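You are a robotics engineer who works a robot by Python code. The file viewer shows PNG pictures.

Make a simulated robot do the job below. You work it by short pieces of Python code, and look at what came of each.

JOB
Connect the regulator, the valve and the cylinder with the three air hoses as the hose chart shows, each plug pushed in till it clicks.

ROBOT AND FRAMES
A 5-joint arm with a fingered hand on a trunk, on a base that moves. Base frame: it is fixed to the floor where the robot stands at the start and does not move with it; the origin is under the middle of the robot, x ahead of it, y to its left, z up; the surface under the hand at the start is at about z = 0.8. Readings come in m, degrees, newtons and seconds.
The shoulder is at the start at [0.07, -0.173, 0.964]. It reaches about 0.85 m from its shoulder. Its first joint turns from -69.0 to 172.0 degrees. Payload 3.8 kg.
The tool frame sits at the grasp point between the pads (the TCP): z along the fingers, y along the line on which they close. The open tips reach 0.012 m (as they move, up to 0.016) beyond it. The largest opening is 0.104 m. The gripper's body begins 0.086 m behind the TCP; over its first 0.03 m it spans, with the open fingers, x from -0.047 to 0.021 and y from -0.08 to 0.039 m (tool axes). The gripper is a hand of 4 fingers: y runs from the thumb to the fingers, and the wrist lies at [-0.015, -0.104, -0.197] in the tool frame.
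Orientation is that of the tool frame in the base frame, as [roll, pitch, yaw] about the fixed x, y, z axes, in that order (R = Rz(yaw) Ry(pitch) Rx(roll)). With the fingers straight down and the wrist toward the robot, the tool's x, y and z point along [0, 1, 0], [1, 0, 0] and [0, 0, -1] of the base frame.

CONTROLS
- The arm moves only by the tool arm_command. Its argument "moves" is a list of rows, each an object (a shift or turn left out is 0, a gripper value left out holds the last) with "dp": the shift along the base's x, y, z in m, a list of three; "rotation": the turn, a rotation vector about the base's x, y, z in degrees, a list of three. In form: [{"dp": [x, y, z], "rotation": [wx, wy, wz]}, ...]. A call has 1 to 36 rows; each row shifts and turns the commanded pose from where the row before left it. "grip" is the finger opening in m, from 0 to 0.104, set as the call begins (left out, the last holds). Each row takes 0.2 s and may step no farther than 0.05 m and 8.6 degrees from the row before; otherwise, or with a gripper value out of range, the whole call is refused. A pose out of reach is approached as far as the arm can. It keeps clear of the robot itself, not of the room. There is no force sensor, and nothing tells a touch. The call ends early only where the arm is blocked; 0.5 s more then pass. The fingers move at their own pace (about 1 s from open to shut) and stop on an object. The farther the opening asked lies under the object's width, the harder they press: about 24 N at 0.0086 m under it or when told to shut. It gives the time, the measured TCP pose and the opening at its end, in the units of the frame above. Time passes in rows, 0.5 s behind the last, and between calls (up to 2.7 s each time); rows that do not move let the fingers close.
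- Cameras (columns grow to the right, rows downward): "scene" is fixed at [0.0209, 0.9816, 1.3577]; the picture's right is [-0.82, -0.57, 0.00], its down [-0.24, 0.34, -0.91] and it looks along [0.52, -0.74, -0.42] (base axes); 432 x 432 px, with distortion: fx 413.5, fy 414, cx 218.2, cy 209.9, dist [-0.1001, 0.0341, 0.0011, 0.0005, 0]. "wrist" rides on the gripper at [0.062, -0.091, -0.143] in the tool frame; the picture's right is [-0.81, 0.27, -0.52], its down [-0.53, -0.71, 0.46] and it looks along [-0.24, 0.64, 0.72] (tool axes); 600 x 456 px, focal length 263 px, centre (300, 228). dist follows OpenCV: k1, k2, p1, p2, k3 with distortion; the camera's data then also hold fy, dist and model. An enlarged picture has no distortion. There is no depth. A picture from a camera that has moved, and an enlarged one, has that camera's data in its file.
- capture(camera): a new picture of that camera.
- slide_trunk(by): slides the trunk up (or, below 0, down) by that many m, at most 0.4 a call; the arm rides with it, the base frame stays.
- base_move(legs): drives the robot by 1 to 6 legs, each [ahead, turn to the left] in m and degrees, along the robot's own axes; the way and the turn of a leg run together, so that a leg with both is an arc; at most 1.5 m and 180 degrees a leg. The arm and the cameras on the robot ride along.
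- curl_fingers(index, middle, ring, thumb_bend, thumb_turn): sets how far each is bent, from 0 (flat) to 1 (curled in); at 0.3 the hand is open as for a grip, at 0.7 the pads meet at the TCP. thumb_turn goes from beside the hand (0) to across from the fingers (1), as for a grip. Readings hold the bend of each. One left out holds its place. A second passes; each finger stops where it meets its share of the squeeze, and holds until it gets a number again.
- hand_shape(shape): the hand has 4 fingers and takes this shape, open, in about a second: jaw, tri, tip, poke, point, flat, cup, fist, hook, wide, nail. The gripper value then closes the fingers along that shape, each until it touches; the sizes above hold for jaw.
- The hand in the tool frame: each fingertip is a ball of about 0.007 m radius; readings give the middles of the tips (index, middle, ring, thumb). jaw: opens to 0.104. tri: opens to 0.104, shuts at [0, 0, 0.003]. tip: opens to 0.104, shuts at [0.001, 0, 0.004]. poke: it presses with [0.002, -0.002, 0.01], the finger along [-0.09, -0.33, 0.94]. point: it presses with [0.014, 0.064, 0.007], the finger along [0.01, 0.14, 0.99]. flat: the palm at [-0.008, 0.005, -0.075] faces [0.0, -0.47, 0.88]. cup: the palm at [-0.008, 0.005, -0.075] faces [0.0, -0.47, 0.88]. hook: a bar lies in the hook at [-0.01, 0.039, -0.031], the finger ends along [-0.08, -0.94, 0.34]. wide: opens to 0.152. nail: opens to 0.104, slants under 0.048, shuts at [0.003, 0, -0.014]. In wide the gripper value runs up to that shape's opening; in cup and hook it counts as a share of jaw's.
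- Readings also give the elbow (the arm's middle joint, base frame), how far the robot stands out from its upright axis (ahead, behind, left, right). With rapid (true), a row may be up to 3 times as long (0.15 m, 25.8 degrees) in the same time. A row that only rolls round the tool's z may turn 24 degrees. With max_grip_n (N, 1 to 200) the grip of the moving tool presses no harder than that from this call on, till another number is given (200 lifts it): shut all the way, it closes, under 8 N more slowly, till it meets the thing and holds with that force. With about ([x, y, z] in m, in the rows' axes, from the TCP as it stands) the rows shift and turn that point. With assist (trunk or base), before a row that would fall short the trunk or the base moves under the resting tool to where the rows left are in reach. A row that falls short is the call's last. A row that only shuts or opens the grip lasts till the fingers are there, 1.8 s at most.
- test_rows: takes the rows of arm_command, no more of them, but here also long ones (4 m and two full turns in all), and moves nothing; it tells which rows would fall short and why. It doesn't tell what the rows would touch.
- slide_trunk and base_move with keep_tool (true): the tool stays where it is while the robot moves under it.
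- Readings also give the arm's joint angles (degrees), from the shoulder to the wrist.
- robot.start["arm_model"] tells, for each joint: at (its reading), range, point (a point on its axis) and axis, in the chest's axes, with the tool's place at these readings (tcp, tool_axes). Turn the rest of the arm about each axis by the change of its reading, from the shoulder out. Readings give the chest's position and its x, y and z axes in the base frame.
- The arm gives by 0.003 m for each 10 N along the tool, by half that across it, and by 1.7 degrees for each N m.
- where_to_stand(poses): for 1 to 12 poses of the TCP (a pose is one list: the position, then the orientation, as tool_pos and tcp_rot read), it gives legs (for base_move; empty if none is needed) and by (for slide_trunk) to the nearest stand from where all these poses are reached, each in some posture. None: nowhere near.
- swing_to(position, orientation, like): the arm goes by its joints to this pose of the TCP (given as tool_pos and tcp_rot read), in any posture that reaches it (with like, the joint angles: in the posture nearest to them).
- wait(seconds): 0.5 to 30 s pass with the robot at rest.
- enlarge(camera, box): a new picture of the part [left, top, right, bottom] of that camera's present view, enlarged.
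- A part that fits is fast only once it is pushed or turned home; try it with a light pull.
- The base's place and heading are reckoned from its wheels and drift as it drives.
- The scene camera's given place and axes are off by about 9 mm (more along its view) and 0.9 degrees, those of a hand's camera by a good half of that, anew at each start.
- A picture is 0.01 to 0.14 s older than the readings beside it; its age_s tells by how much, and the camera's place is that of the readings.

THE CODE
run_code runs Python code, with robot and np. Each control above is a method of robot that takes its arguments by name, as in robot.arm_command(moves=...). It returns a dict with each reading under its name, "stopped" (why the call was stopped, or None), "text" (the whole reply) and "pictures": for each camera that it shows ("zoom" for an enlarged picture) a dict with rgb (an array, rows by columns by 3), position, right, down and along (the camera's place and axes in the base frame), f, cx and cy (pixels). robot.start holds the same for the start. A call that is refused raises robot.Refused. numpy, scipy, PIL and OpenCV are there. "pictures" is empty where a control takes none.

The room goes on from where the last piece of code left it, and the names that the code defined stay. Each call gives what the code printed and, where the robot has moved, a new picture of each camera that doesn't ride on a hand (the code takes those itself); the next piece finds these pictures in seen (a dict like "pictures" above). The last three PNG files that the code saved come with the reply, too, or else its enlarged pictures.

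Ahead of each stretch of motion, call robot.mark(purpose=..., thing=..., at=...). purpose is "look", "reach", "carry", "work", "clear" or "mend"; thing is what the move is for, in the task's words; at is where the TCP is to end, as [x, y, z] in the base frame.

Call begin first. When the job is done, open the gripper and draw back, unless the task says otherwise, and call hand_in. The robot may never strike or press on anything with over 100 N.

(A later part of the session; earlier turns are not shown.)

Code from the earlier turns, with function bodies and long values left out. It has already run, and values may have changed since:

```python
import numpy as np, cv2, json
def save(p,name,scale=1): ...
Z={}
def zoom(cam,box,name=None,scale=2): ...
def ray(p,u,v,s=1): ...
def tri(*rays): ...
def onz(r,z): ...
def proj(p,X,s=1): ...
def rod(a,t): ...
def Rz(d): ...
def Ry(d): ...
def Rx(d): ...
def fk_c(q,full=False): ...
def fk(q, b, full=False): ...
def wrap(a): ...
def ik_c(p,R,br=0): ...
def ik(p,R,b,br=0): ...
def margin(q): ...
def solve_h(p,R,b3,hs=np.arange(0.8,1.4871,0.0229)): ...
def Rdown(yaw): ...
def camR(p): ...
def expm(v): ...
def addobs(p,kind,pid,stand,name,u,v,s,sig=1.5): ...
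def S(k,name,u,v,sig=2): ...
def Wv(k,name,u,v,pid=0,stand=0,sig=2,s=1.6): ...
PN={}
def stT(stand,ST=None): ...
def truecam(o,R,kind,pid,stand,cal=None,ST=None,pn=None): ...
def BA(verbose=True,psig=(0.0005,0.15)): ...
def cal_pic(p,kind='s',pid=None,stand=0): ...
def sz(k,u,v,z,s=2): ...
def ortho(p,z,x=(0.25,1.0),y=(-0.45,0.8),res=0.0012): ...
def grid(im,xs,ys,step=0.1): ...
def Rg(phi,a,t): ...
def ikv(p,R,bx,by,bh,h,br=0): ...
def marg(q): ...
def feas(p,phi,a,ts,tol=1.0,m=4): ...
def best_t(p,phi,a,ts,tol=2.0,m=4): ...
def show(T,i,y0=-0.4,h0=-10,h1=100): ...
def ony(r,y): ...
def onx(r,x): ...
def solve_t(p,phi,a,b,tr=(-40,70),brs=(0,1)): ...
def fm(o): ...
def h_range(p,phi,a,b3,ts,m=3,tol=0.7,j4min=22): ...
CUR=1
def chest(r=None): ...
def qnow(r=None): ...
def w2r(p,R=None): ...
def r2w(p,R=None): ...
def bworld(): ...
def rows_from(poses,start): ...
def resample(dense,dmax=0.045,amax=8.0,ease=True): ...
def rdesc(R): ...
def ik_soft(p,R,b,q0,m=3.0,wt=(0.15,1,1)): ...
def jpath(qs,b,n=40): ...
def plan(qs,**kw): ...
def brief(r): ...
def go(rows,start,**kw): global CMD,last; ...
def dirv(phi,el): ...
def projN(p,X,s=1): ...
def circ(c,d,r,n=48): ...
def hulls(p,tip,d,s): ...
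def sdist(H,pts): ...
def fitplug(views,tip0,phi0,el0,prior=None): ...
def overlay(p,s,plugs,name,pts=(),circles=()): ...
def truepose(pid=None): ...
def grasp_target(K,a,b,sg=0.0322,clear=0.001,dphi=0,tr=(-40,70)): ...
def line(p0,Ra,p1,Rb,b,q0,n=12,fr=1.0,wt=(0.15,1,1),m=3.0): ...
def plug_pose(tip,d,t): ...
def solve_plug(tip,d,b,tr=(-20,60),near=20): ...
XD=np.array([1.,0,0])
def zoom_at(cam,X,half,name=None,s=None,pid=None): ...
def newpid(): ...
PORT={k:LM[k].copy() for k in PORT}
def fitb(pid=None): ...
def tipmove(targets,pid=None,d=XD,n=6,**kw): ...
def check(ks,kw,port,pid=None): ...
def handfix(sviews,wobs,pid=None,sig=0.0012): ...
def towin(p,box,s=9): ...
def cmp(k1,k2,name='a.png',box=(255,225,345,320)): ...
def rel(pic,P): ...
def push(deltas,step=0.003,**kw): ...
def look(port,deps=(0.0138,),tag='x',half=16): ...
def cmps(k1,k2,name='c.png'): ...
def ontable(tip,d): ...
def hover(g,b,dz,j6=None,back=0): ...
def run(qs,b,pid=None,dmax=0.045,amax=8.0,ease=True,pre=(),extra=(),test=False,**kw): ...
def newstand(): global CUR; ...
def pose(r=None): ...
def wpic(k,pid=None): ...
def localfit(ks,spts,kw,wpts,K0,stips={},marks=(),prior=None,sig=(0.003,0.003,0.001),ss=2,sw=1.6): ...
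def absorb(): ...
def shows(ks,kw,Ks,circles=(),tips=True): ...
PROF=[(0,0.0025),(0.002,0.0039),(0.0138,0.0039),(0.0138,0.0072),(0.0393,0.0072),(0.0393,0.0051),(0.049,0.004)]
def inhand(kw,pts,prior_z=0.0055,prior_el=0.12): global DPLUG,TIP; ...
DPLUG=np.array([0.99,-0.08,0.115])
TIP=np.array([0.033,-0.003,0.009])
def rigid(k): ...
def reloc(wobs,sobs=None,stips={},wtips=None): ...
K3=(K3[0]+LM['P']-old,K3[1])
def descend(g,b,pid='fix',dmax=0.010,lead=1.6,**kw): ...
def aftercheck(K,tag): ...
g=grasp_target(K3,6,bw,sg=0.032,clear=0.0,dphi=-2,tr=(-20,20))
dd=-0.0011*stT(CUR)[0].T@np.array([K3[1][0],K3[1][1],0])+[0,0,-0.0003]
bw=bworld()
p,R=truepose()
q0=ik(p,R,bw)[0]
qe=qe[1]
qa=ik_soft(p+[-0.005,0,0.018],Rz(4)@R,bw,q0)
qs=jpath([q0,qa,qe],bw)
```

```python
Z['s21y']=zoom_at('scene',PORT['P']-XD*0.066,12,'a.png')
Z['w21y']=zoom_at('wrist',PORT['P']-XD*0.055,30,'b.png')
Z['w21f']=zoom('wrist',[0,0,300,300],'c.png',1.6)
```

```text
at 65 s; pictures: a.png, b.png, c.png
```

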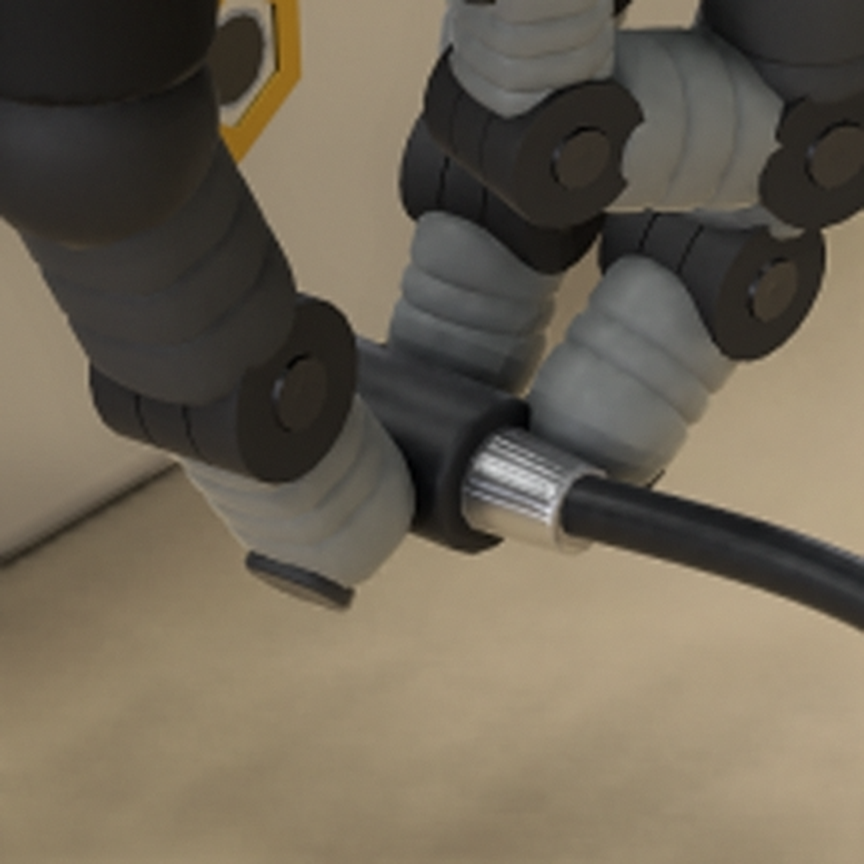

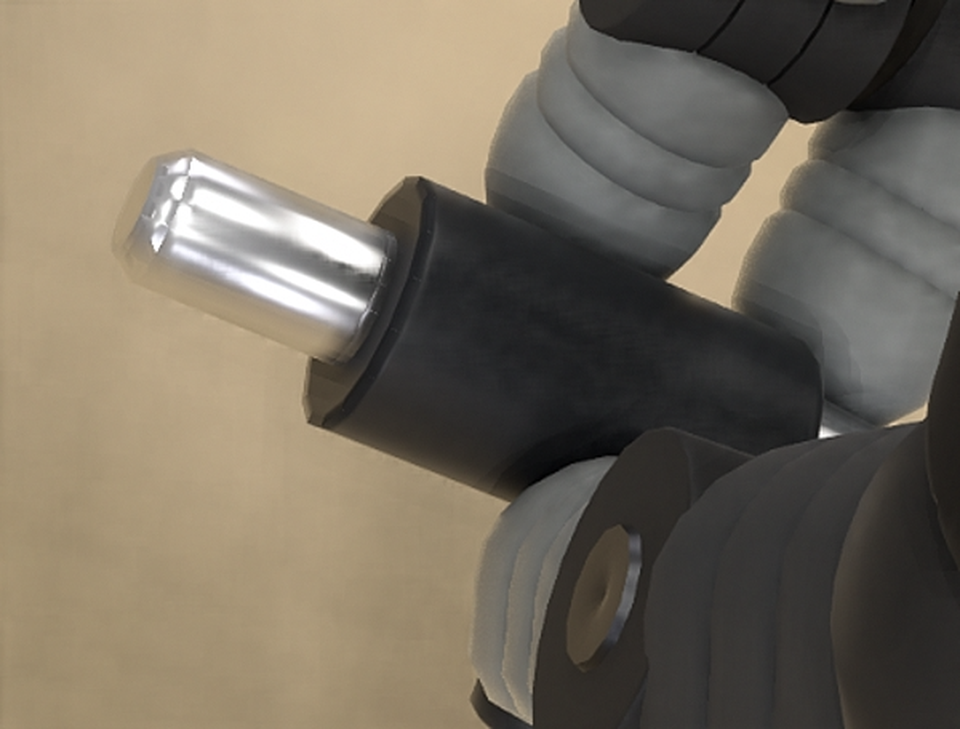

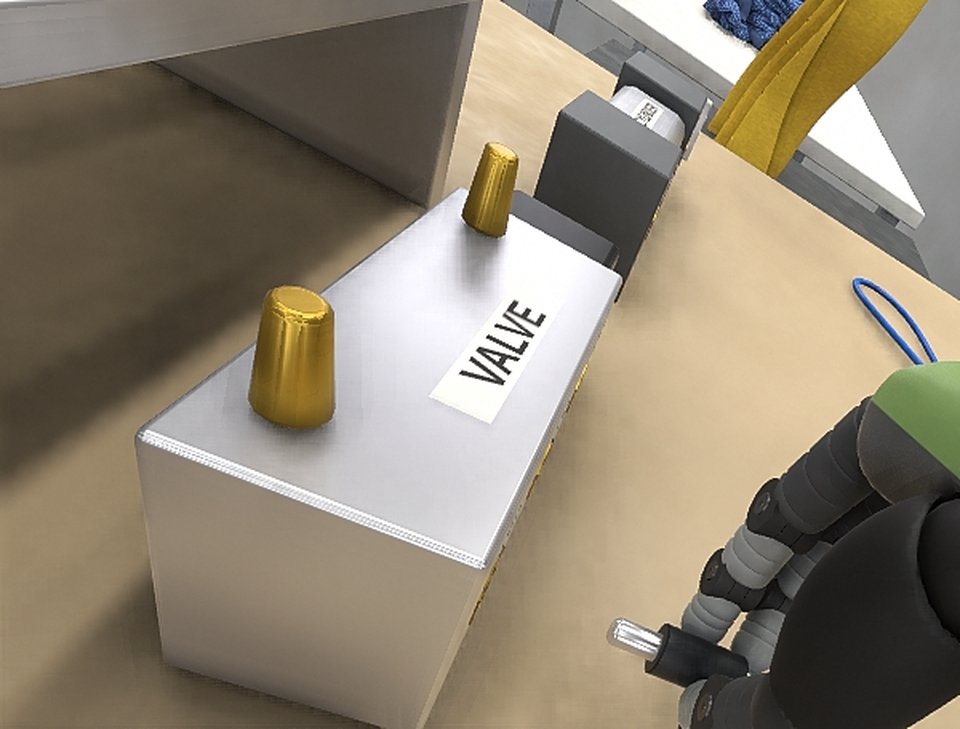

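```python
def hulls(p,tip,d,s):
    out={}
    for nm,idx in dict(nip=(0,1,2),body=(3,4),fer=(5,6),front=(3,),rear=(4,)).items():
        P=np.concatenate([projN(p,circ(tip-d*PROF[i][0],d,PROF[i][1]),s) for i in idx]); out[nm]=P[cv2.convexHull(P.astype(np.float32),returnPoints=False)[:,0]]
    return out
pid=reloc([('w21f',1.6,dict(sil1=(298,301),sil2=(501,149)),2),('w21f',1.6,dict(v_ftl=(484,568),v_btl=(139,434),v_ftr=(620,277)),4),('w21',1.6,dict(P=(151,241)),5)])
def holdfit(views):
    global TIP,DPLUG
    p,R=truepose('fix'); d=R@DPLUG
    V=[((cal_pic(Z[k]),2,pts) if k[0]=='s' else (wpic(k,'fix'),1.6,pts)) for k,pts in views]
    K=fitplug(V,p+R@TIP,np.degrees(np.arctan2(d[1],d[0])),np.degrees(np.arcsin(d[2])))
    TIP=R.T@(K[0]-p); DPLUG=R.T@K[1]; print('TIP',TIP,'D',DPLUG,'s33',TIP-DPLUG*0.033); return K
Kh=holdfit([('s21y',dict(body=[(360,337),(430,361),(505,391),(420,535),(468,553)],rear=[(437,490),(470,420)],fer=[(462,490),(515,428),(580,460),(490,535),(560,552)])),
 ('w21y',dict(body=[(420,177),(485,204),(680,287),(790,336),(310,423),(400,459),(505,499),(822,390)],front=[(371,218),(308,365),(303,405),(436,205),(422,282),(386,352)],nip=[(195,151),(290,189),(370,222),(135,281),(220,319),(305,356),(127,197),(112,243)]))])
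print('tip-port',(Kh[0]-PORT['P'])*1000)
shows('s21y','w21y',[Kh],tips=False)
```

```text
chi2 51.87786436064353 n 209
scene [-0.0052  0.0076 -0.0101] [-0.3196  0.3493 -0.3128] wrist [ 0.0002  0.0035 -0.0041] [ 0.0295  0.8691 -0.2146] yaw [0.0599]
stand 1 [-0.0124  0.0065] 0.31639188902447135
stand 2 [-0.  0.] -8.01700868532209e-20
stand 3 [-0.0127  0.0075] 0.2988983811264692
OUT [0.7196 0.5125 0.8409] [0.0025 0.0015 0.0007]
P [0.7199 0.2534 0.8412] [0.0018 0.0014 0.0006]
A [0.72   0.2037 0.8413] [0.0017 0.0013 0.0006]
B [0.7201 0.1538 0.8413] [0.0016 0.0013 0.0006]
REAR [ 0.7205 -0.0359  0.8412] [0.0013 0.0012 0.0008]
FRONT [ 0.7207 -0.2155  0.8412] [0.0012 0.0013 0.0008]
v_fbl [0.7213 0.2777 0.8023] [0.0019 0.0014 0.0008]
v_ftl [0.721  0.2778 0.8761] [0.0018 0.0014 0.0007]
r_ftl [0.7199 0.547  0.8764] [0.0027 0.0016 0.0009]
pose noise [-0.0363  0.0475 -0.3116] [ 0.0002  0.0413 -0.0279]
tip [0.6862 0.254  0.8429] phi,el [0.7914 3.8385] sd [0.16 0.54 0.66 0.86 0.95] rms mm 0.22
TIP [ 0.0323 -0.0076  0.0042] D [ 0.9878 -0.1556  0.009 ] s33 [-0.0003 -0.0025  0.0039]
tip-port [-33.7256   0.5823   1.6181]
at 65 s; pictures: a.png, b.png
```

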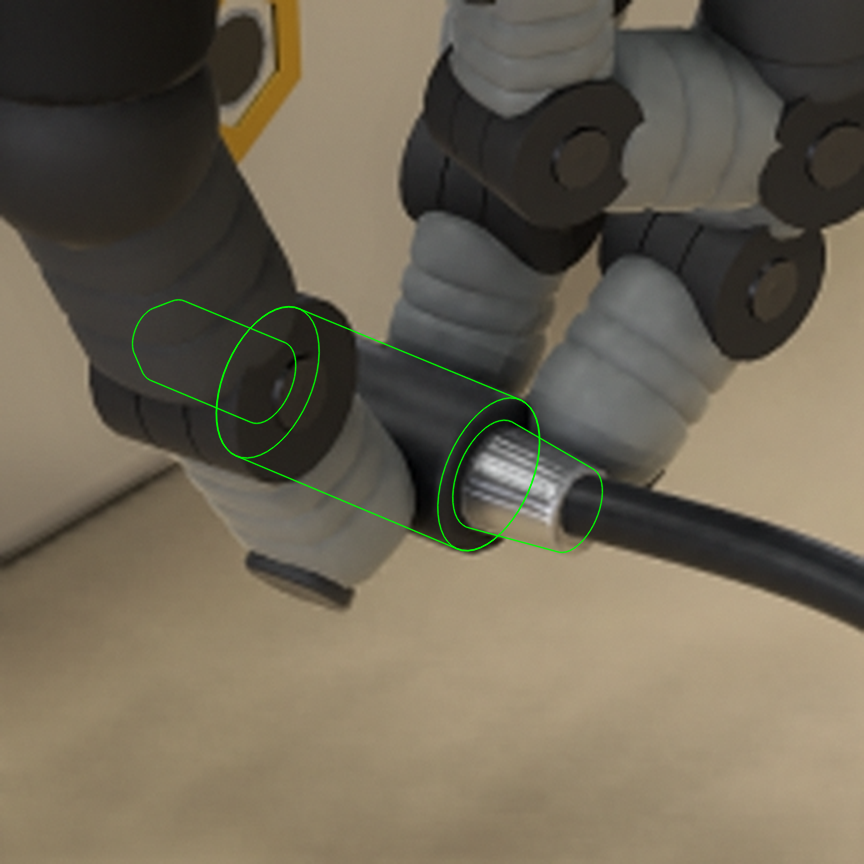

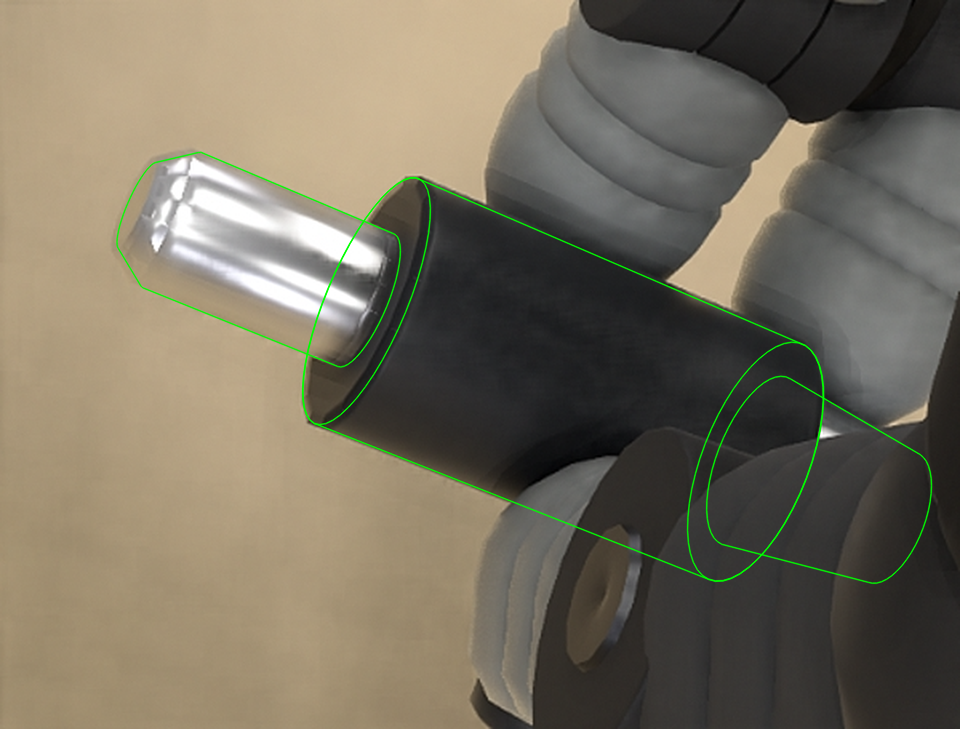

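```python
O=PORT['P']
tipmove([O-XD*0.004],'fix',dmax=0.010,amax=2.5); PN.pop('fix',None)
Z['s22']=zoom_at('scene',O-XD*0.025,16)
Z['w22']=zoom_at('wrist',O-XD*0.015,40)
Z['w22f']=zoom('wrist',[40,60,340,330],'c.png',1.6)
p,R=truepose(); print((p+R@TIP-O)*1000,R@DPLUG)
shows('s22','w22',[(p+R@TIP,R@DPLUG)],circles=[(O,XD,0.0045)],tips=False)
```

```text
out-of-plane error -0.28
5 rows: every row is in reach
stopped None | t 66.1 | world [0.6828 0.2504 0.8448] [-8.9  1.4 -4.5] | open 0.0095 | q [  25.4   45.3   59.4 -105.7  106.4] | h 1.2454
   tips [[0.0099, 0.0095, 0.004], [-0.0093, 0.0117, 0.0043], [-0.0249, -0.0049, -0.0642], [-0.0018, -0.0146, 0.0029]] [0.68, 0.68, 1.0, 0.65, 1.0]
   meas-cmd [-0.3127 -0.6071 -1.0557] [-0.3153 -0.1    -0.0296]
[-4.0319 -0.8128 -0.4835] [ 1.     -0.      0.0026]
at 66 s; pictures: scene, c.png, a.png, b.png
```

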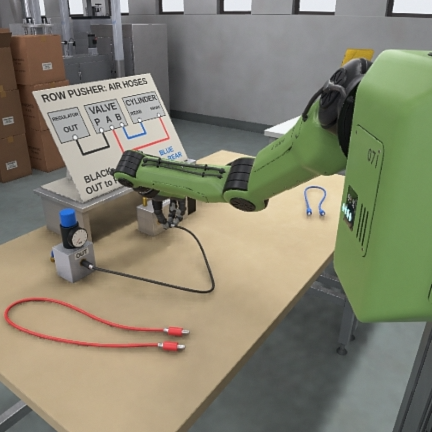

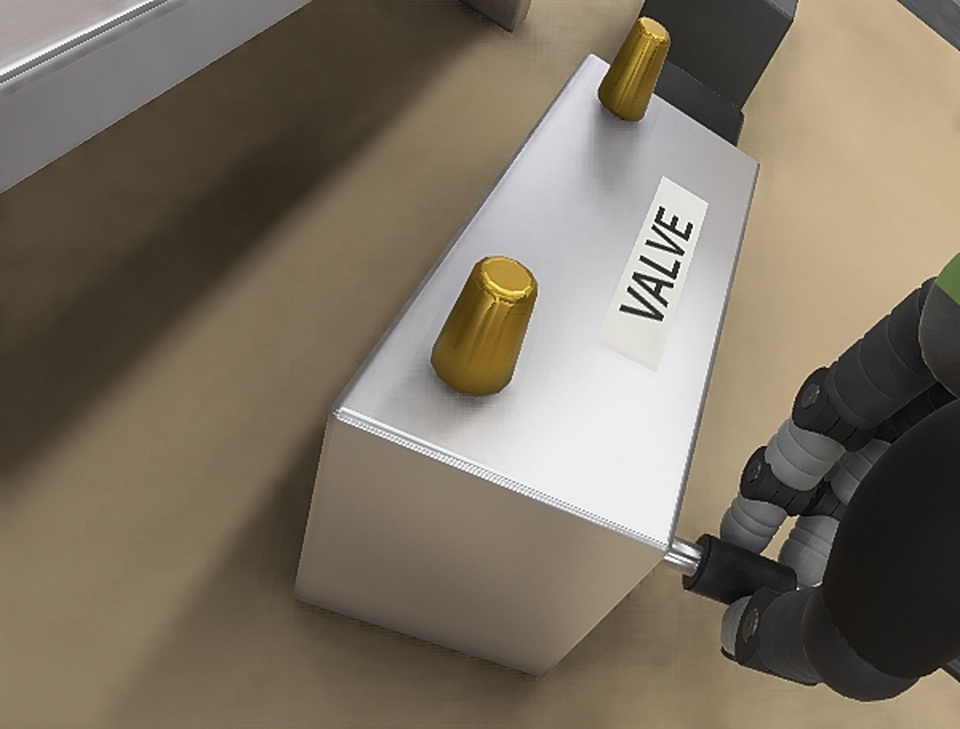

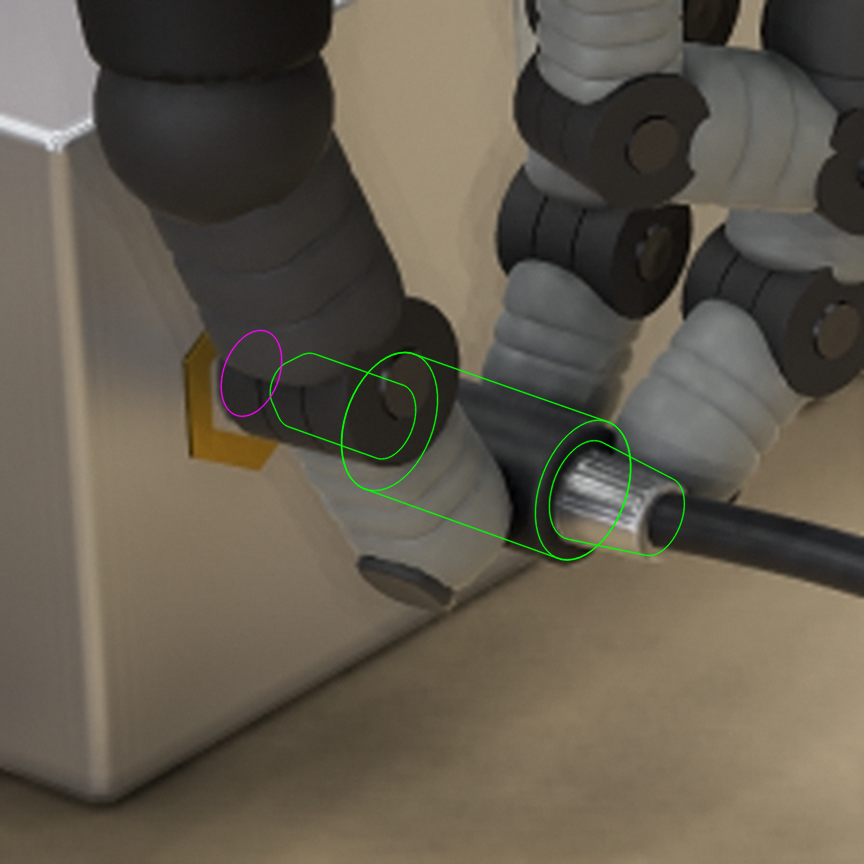

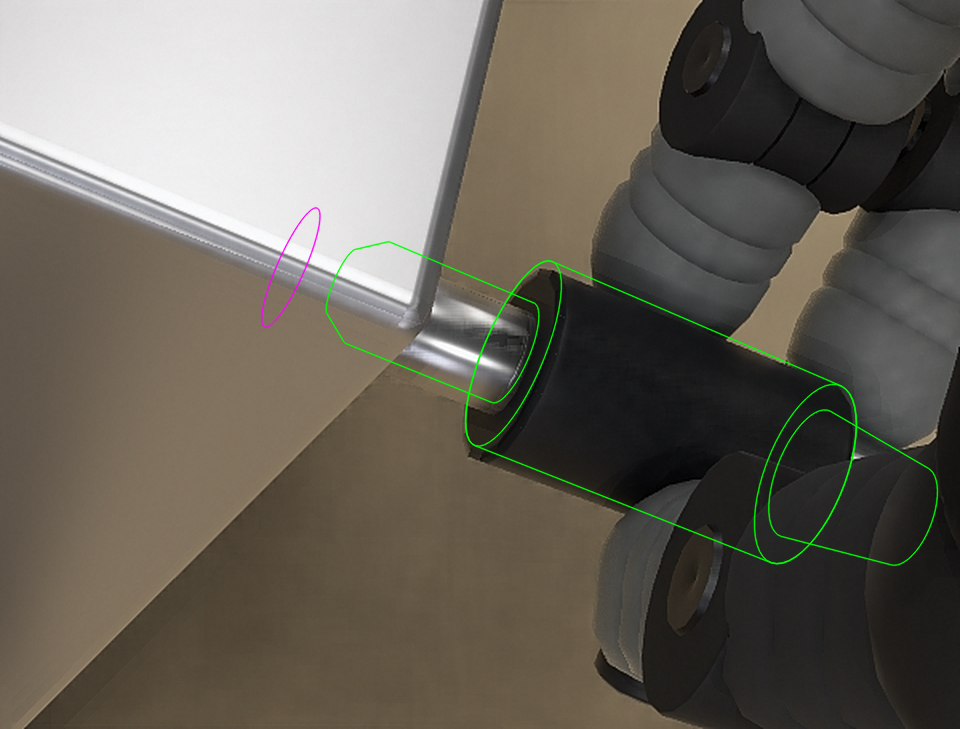

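```python
pid=reloc([('w22f',1.6,dict(sil1=(505,275),sil2=(653,28)),2),('w22f',1.6,dict(v_btl=(336,412),v_ftr=(759,163),v_fbl=(541,676),v_bbl=(295,597)),4),('w22',1.6,dict(v_ftl=(419,324)),12)])
Kh=holdfit([('s22',dict(body=[(462,377),(530,396),(598,421),(510,545),(565,563)],rear=[(535,505),(568,441)],fer=[(554,505),(602,448),(662,476),(580,545),(640,557)])),
 ('w22',dict(body=[(553,268),(592,285),(735,340),(825,381),(470,457),(540,483),(620,513),(856,425)],front=[(512,300),(466,410),(464,440),(566,292),(552,350),(525,405)],nip=[(445,278),(505,302),(400,378),(462,402)]))])
O=PORT['P']; print('tip-port',(Kh[0]-O)*1000)
shows('s22','w22',[Kh],circles=[(O,XD,0.0045)],tips=False)
```

```text
chi2 54.91270951979534 n 223
scene [-0.0053  0.008  -0.01  ] [-0.3206  0.3552 -0.3133] wrist [ 0.      0.0035 -0.0043] [ 0.0304  0.8955 -0.2057] yaw [0.0545]
stand 1 [-0.0126  0.0066] 0.32775398691421126
stand 2 [0. 0.] -2.5543566556345802e-20
stand 3 [-0.0131  0.0075] 0.32698067387266627
OUT [0.7197 0.5127 0.8409] [0.0025 0.0015 0.0007]
P [0.72   0.2536 0.8412] [0.0018 0.0014 0.0006]
A [0.7201 0.2037 0.8412] [0.0016 0.0013 0.0006]
B [0.7201 0.1538 0.8412] [0.0015 0.0013 0.0006]
REAR [ 0.7206 -0.036   0.8411] [0.0013 0.0012 0.0007]
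FRONT [ 0.7207 -0.2156  0.8411] [0.0012 0.0013 0.0007]
v_fbl [0.7214 0.2777 0.8021] [0.0019 0.0014 0.0008]
v_ftl [0.721  0.2779 0.8761] [0.0018 0.0014 0.0007]
r_ftl [0.7199 0.5472 0.8764] [0.0026 0.0015 0.0009]
pose noise [-0.2054  0.2964  0.0514] [-0.0512 -0.0252  0.0244]
tip [0.7155 0.2547 0.8412] phi,el [2.0129 0.8393] sd [0.17 0.43 0.57 0.74 0.87] rms mm 0.19
TIP [ 0.0321 -0.009   0.0037] D [ 0.9821 -0.1883 -0.0053] s33 [-0.0003 -0.0028  0.0039]
tip-port [-4.479   1.1753  0.0092]
at 66 s; pictures: a.png, b.png
```

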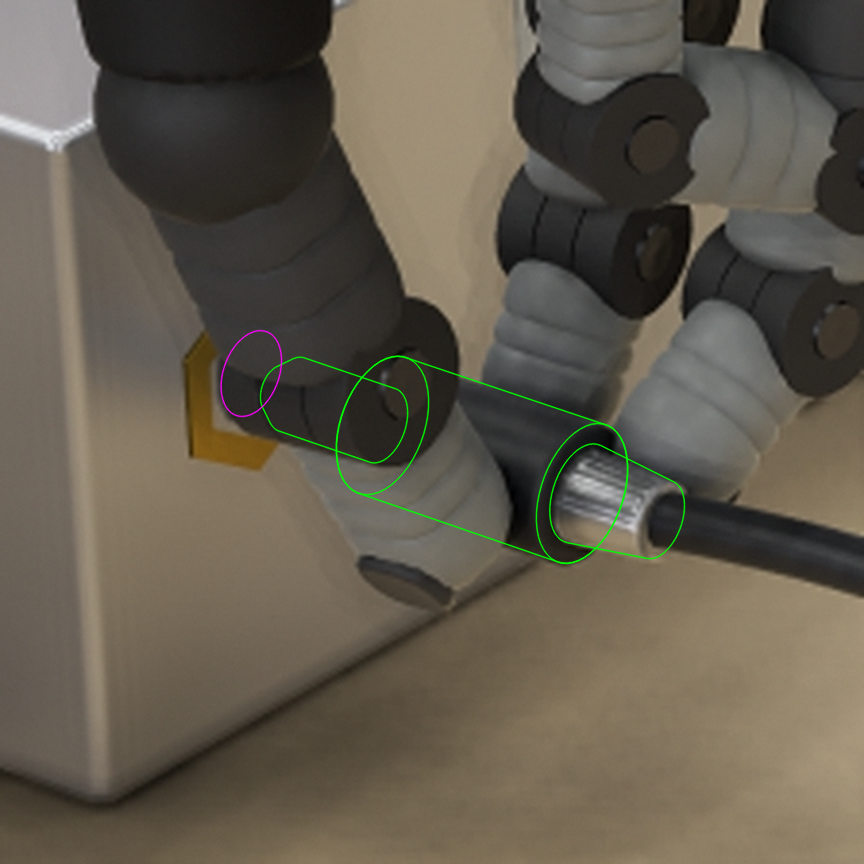

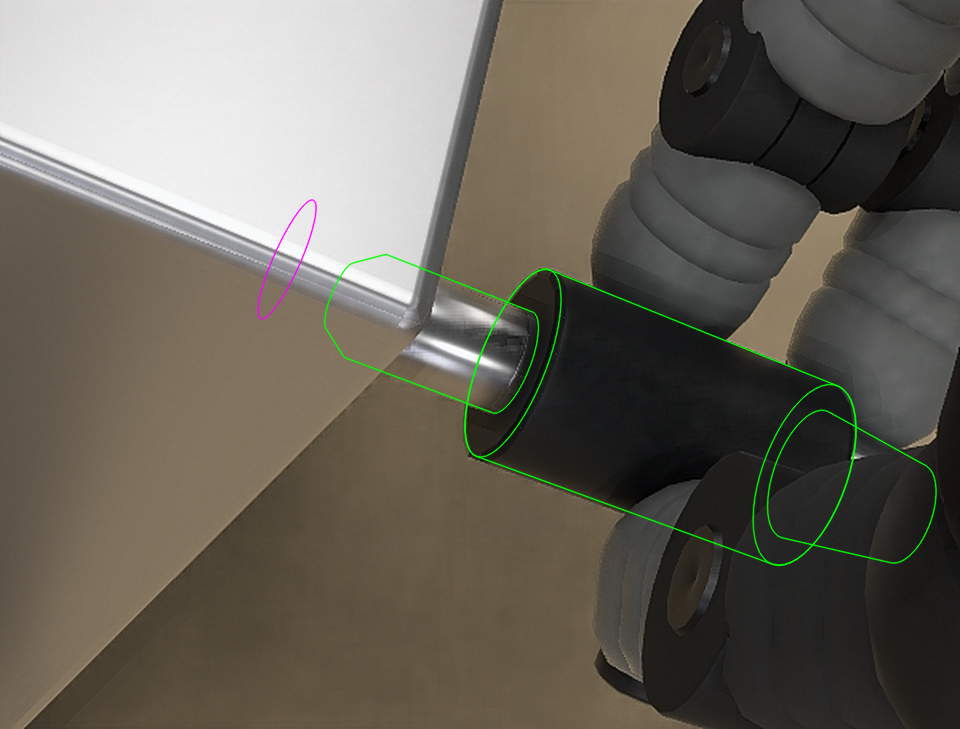

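```python
robot.mark(purpose='work',thing='black hose, second plug into valve P',at=[float(x) for x in w2r(O-XD*0.018)])
PN.pop('fix',None)
push([[0.002,-0.0014,-0.0001],[0.0045,0,0],[0.0025,0.0004,0]],step=0.003)
def look2(port,dep,tag,half=16):
    O=PORT[port]
    Z['s'+tag]=zoom_at('scene',O-XD*0.018,half); Z['w'+tag]=zoom_at('wrist',O-XD*0.015,40)
    p,R=truepose(); print('by readings tip-port',(p+R@TIP-O)*1000)
    overlay(cal_pic(Z['s'+tag]),2,[(O+XD*dep,XD)],'a.png',circles=[(O,XD,0.0045)])
    overlay(wpic('w'+tag),1.6,[(p+R@TIP,R@DPLUG)],'b.png',circles=[(O,XD,0.0045)])
look2('P',0.004,'23')
```

```text
stopped None | t 67.4 | world [0.6913 0.2504 0.8456] [-9.   1.1 -3. ] | open 0.0096 | q [  28.3   45.3   55.4 -103.7  104.9] | h 1.2454
   tips [[0.0099, 0.0095, 0.004], [-0.0093, 0.0117, 0.0043], [-0.0249, -0.0049, -0.0642], [-0.0018, -0.0146, 0.0029]] [0.68, 0.68, 1.0, 0.65, 1.0]
   meas-cmd [-0.3084  0.6893  1.0361] [ 0.0501  0.0451 -0.0924]
by readings tip-port [4.4189 0.5067 0.8589]
at 67 s; pictures: scene, a.png, b.png
```

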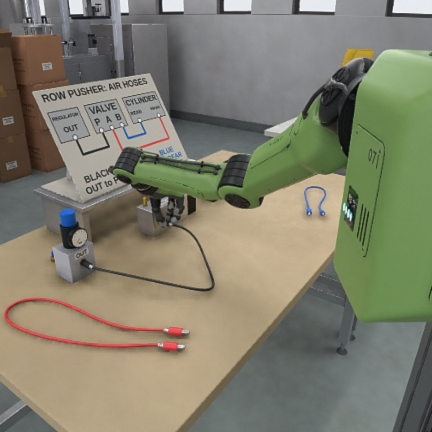

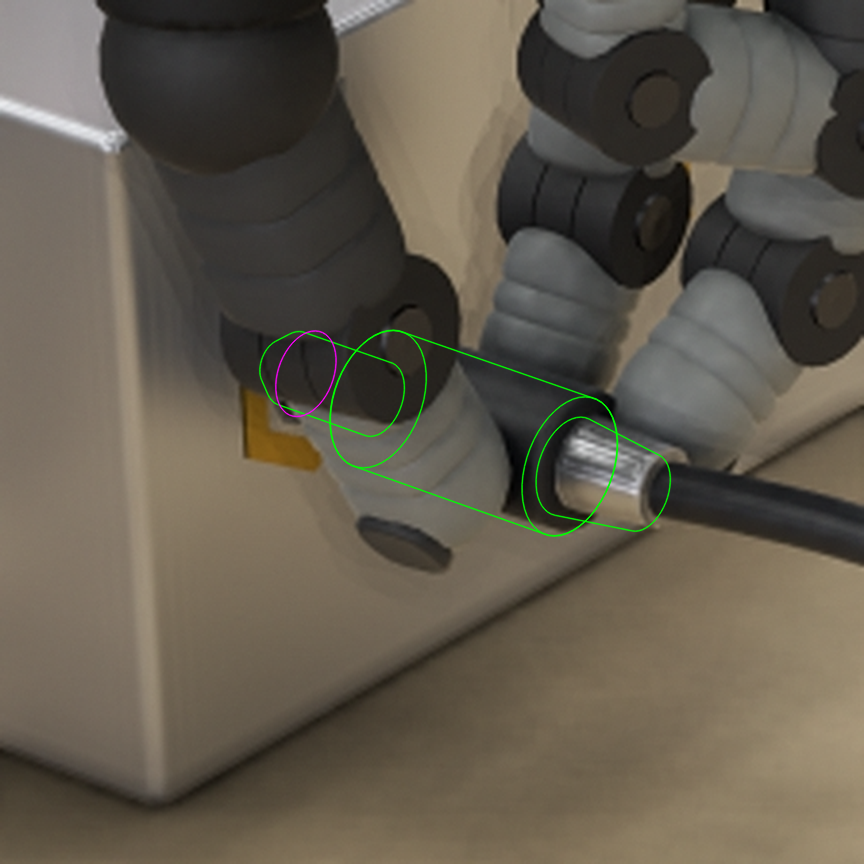

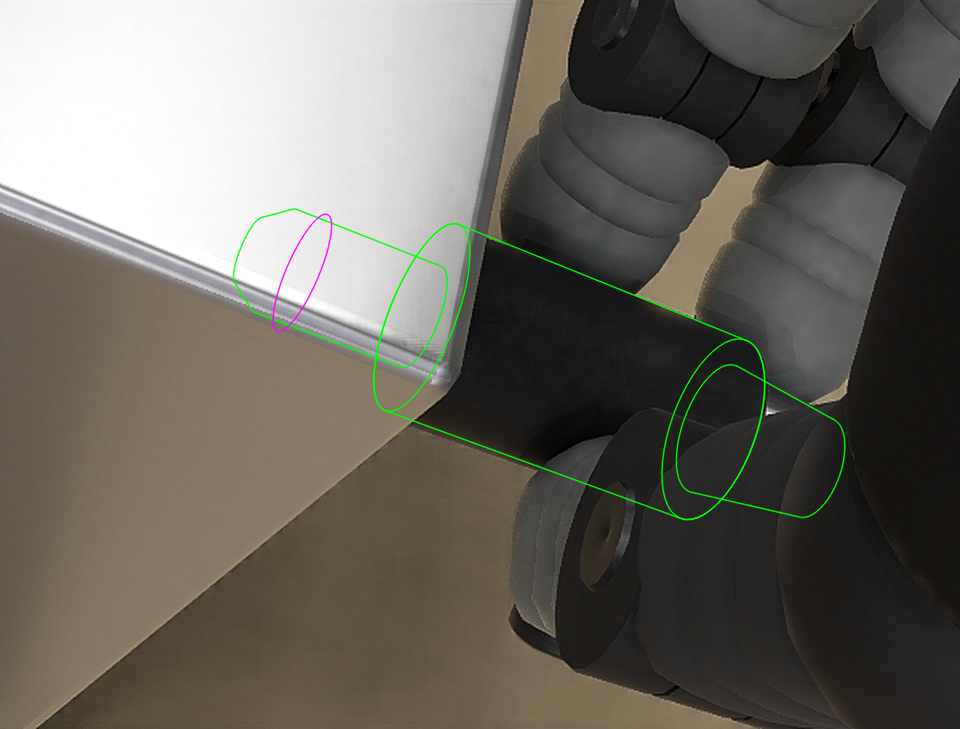

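```python
def push(deltas,step=0.003,pre=(),**kw):
    b=bworld(); p,R=truepose(); tip=p+R@TIP; d=R@DPLUG; t0=rdesc(R)[2]; Rs,_=stT(CUR)
    t=solve_plug(tip,d,b,tr=(t0-14,t0+14),near=t0)[0]; P=[plug_pose(tip,d,t)]
    for dl in deltas:
        dl=np.array(dl,float); n=max(1,int(np.ceil(np.linalg.norm(dl)/step)))
        for i in range(n):
            tip=tip+dl/n; t=solve_plug(tip,d,b,tr=(t-14,t+14),near=t)[0]; P.append(plug_pose(tip,d,t))
    P=[(Rs.T@a,Rs.T@B) for a,B in P]
    return go(list(pre)+rows_from(P[1:],P[0]),pose(),**kw)
push([[0.002,0.0007,-0.0005],[0.006,0,0]],step=0.003,pre=[{}],max_grip_n=20)
look2('P',0.009,'24')
```

```text
stopped None | t 68.7 | world [0.6978 0.2505 0.8455] [-8.9  0.5 -1.5] | open 0.0079 | q [  30.9   45.1   51.5 -101.9  103.3] | h 1.2464
   tips [[0.0081, 0.0091, 0.0044], [-0.0091, 0.0098, 0.0032], [-0.0247, -0.0046, -0.0648], [-0.0023, -0.0131, 0.0018]] [0.69, 0.68, 1.0, 0.65, 1.0]
   meas-cmd [-1.4165 -0.4058  0.4847] [0.0451 0.2767 0.026 ]
by readings tip-port [10.9855  0.8109  0.6859]
at 69 s; pictures: scene, a.png, b.png
```

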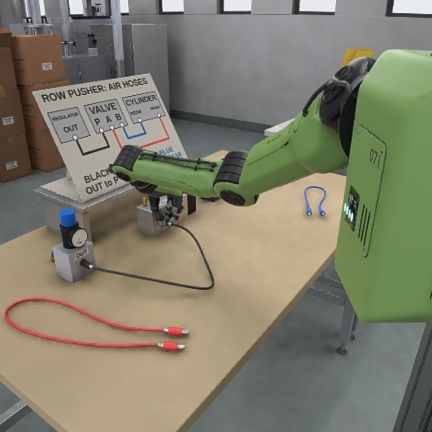

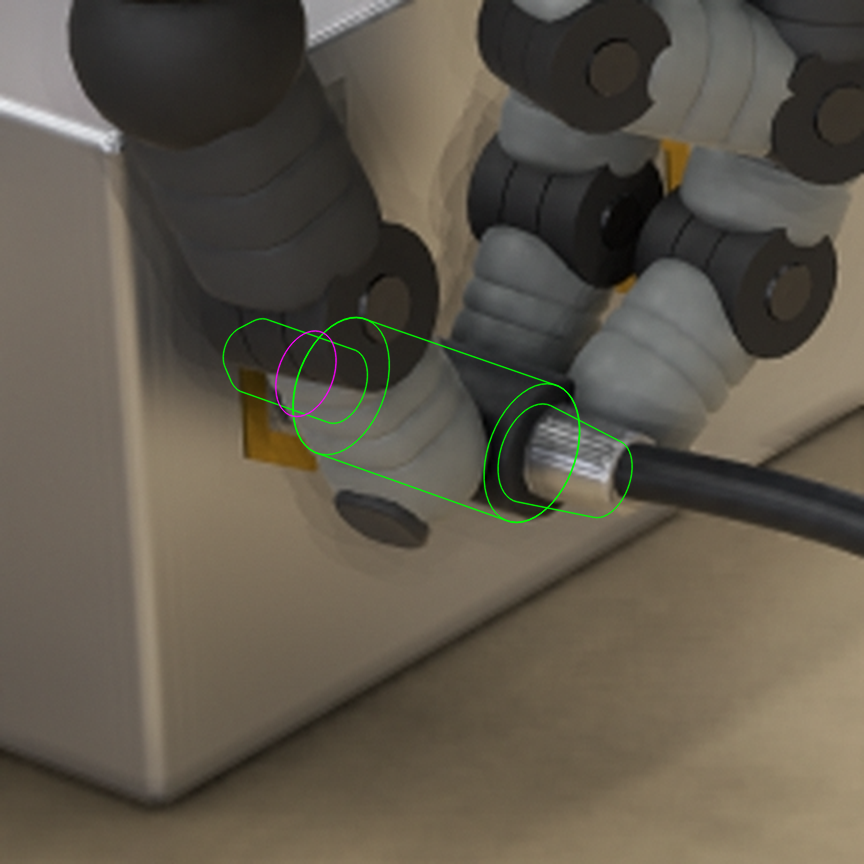

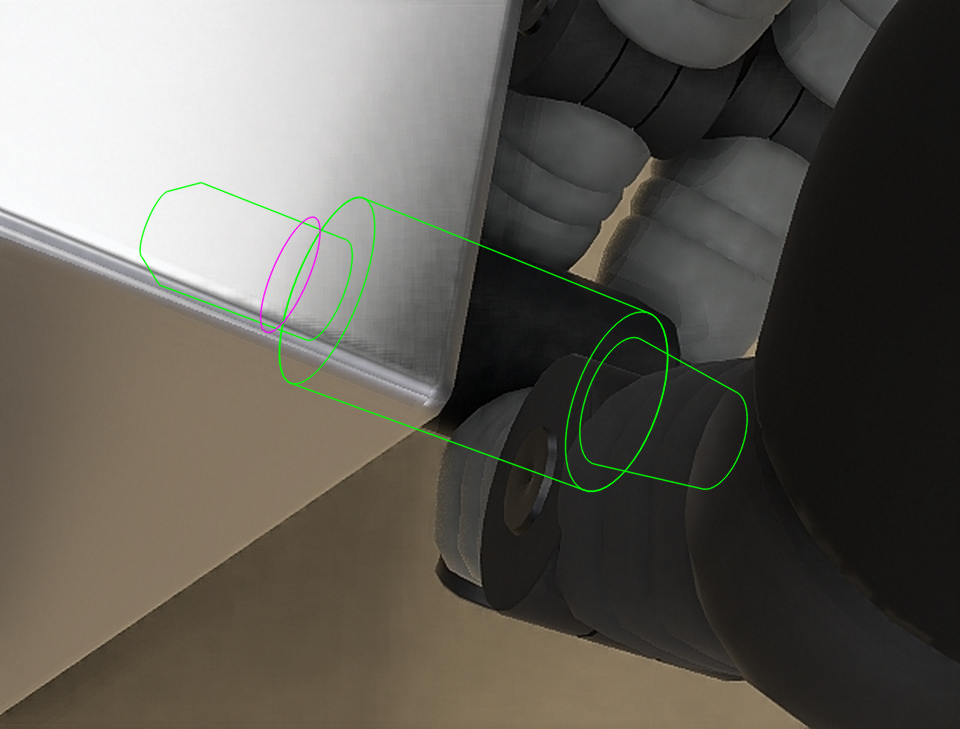

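```python
push([[0.002,0.0011,-0.0003],[0.005,0,0]],step=0.0025)
look2('P',0.0135,'25')
```

```text
stopped None | t 69.6 | world [0.7021 0.2506 0.8453] [-9.1 -0.  -0. ] | open 0.0091 | q [  33.5   44.9   47.7 -100.   102.2] | h 1.2452
   tips [[0.0079, 0.0087, 0.0047], [-0.0091, 0.0098, 0.0032], [-0.0247, -0.0046, -0.0648], [-0.0023, -0.0131, 0.0018]] [0.69, 0.68, 1.0, 0.64, 1.0]
   meas-cmd [-2.7442 -0.9121  0.1685] [-0.0591  0.1973 -0.1355]
by readings tip-port [15.2431  0.9015  0.4358]
at 70 s; pictures: scene, a.png, b.png
```

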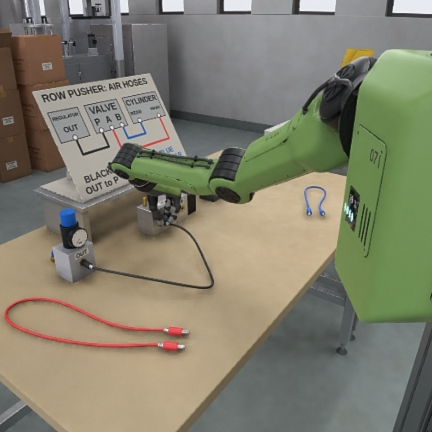

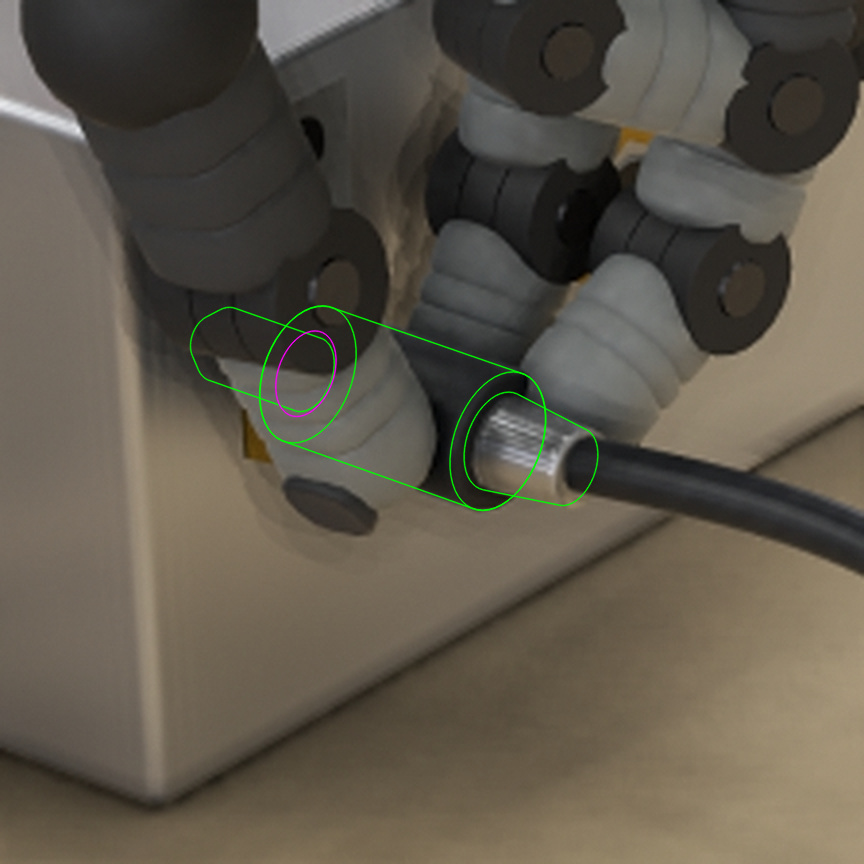

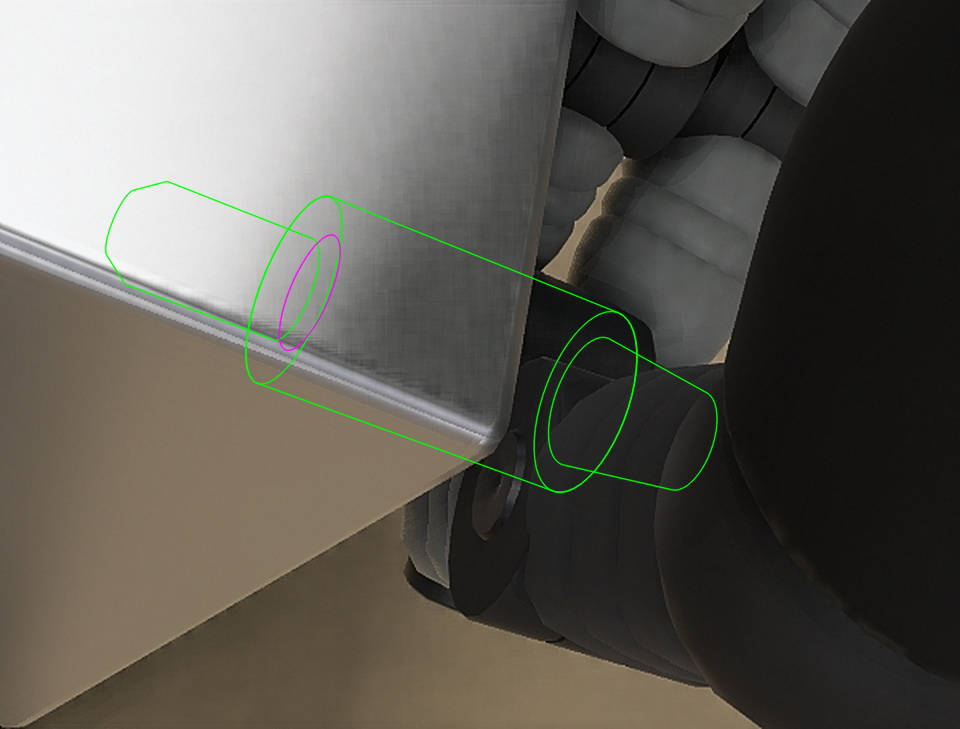

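```python
push([[0.0025,0,0]],step=0.0025)
look2('P',0.0135,'26'); cmps('s25','s26')
```

```text
stopped None | t 70.3 | world [0.7027 0.2501 0.8452] [-9.  -0.5  0.5] | open 0.0086 | q [ 34.5  44.9  46.3 -99.5 101.4] | h 1.2452
   tips [[0.0079, 0.0087, 0.0047], [-0.0077, 0.0116, 0.0028], [-0.0247, -0.0046, -0.0648], [-0.0023, -0.0131, 0.0018]] [0.69, 0.68, 1.0, 0.65, 1.0]
   meas-cmd [-1.914  -0.464  -0.1501] [0.0375 0.4095 0.0222]
by readings tip-port [15.8028  0.4419  0.0514]
at 70 s; pictures: scene, a.png, b.png, c.png
```

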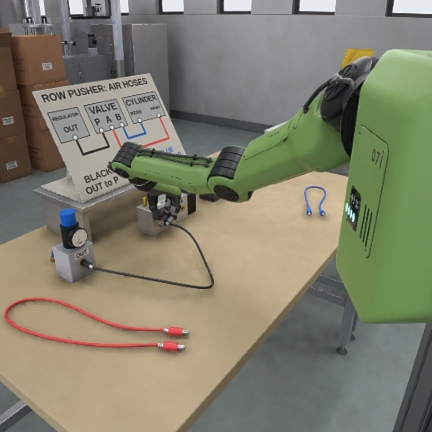

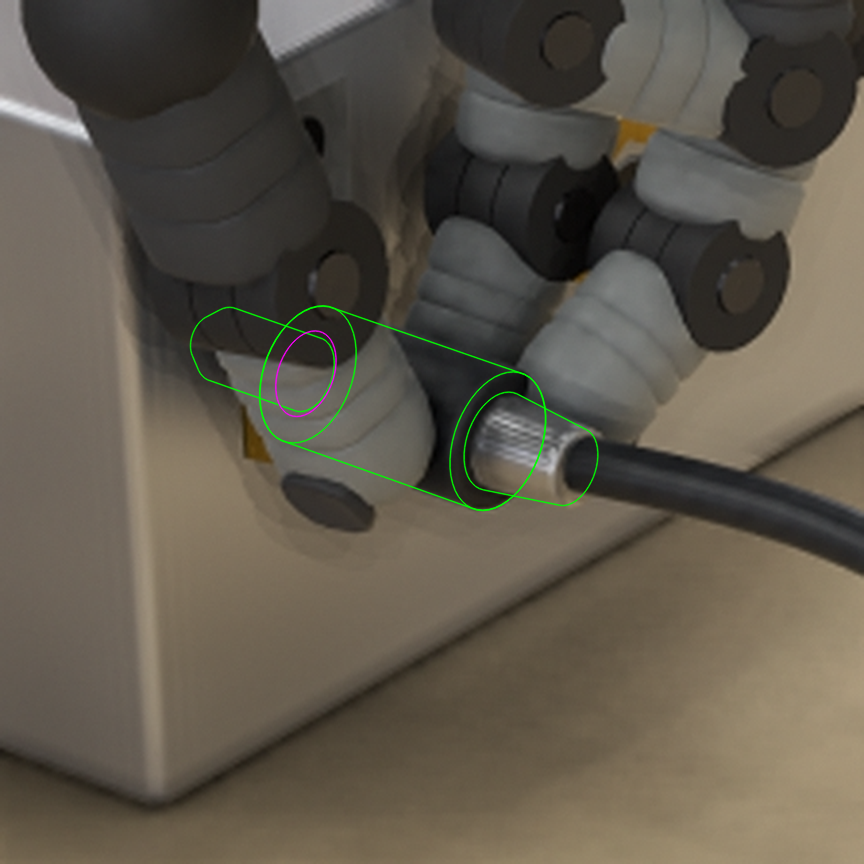

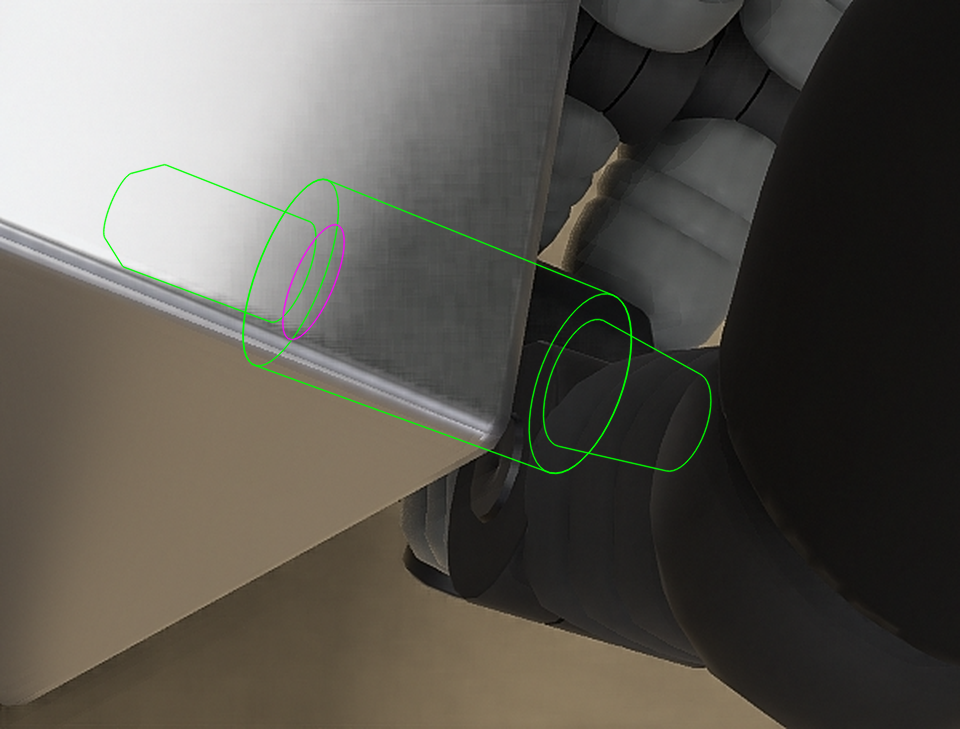

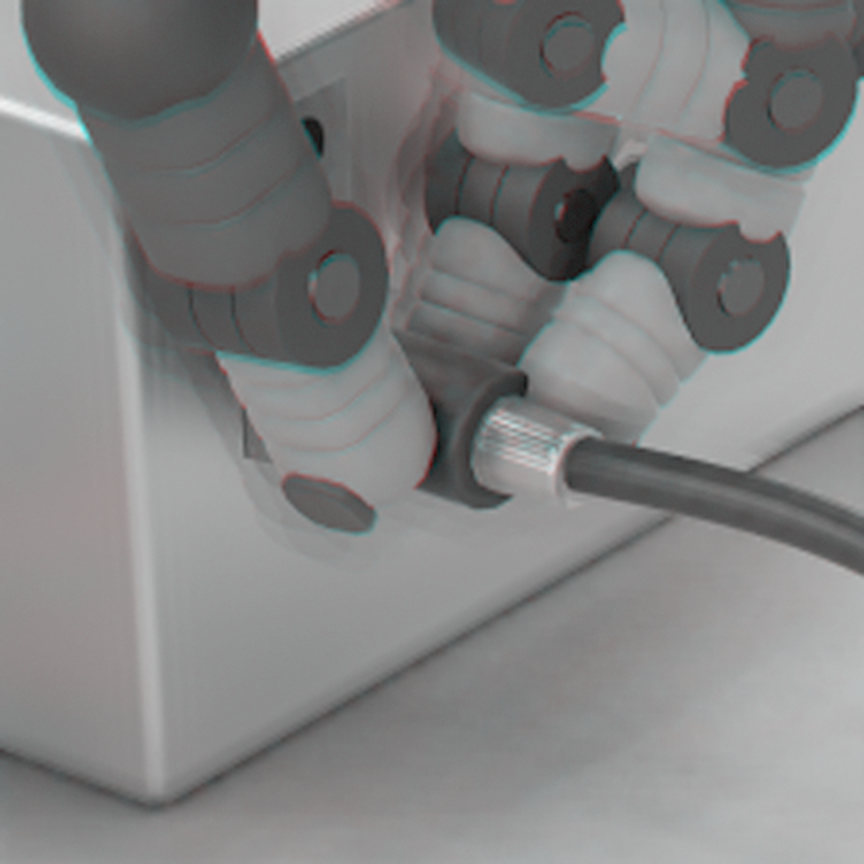

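```python
push([[-0.0115,0,0]],step=0.004)
look2('P',0.0135,'27'); cmps('s26','s27')
```

```text
stopped None | t 71.3 | world [0.7011 0.2535 0.8458] [-8.7  0.8 -1.5] | open 0.0077 | q [  30.7   45.1   52.3 -101.9  103.7] | h 1.2446
   tips [[0.0106, 0.0102, 0.0045], [-0.0098, 0.0098, 0.0031], [-0.0247, -0.0046, -0.0648], [-0.0003, -0.0128, 0.0013]] [0.67, 0.69, 1.0, 0.65, 1.0]
   meas-cmd [9.9362 3.2209 0.4939] [ 0.2374 -0.8948  0.3469]
by readings tip-port [14.2564  3.9357  1.0778]
at 71 s; pictures: scene, a.png, b.png, c.png
```

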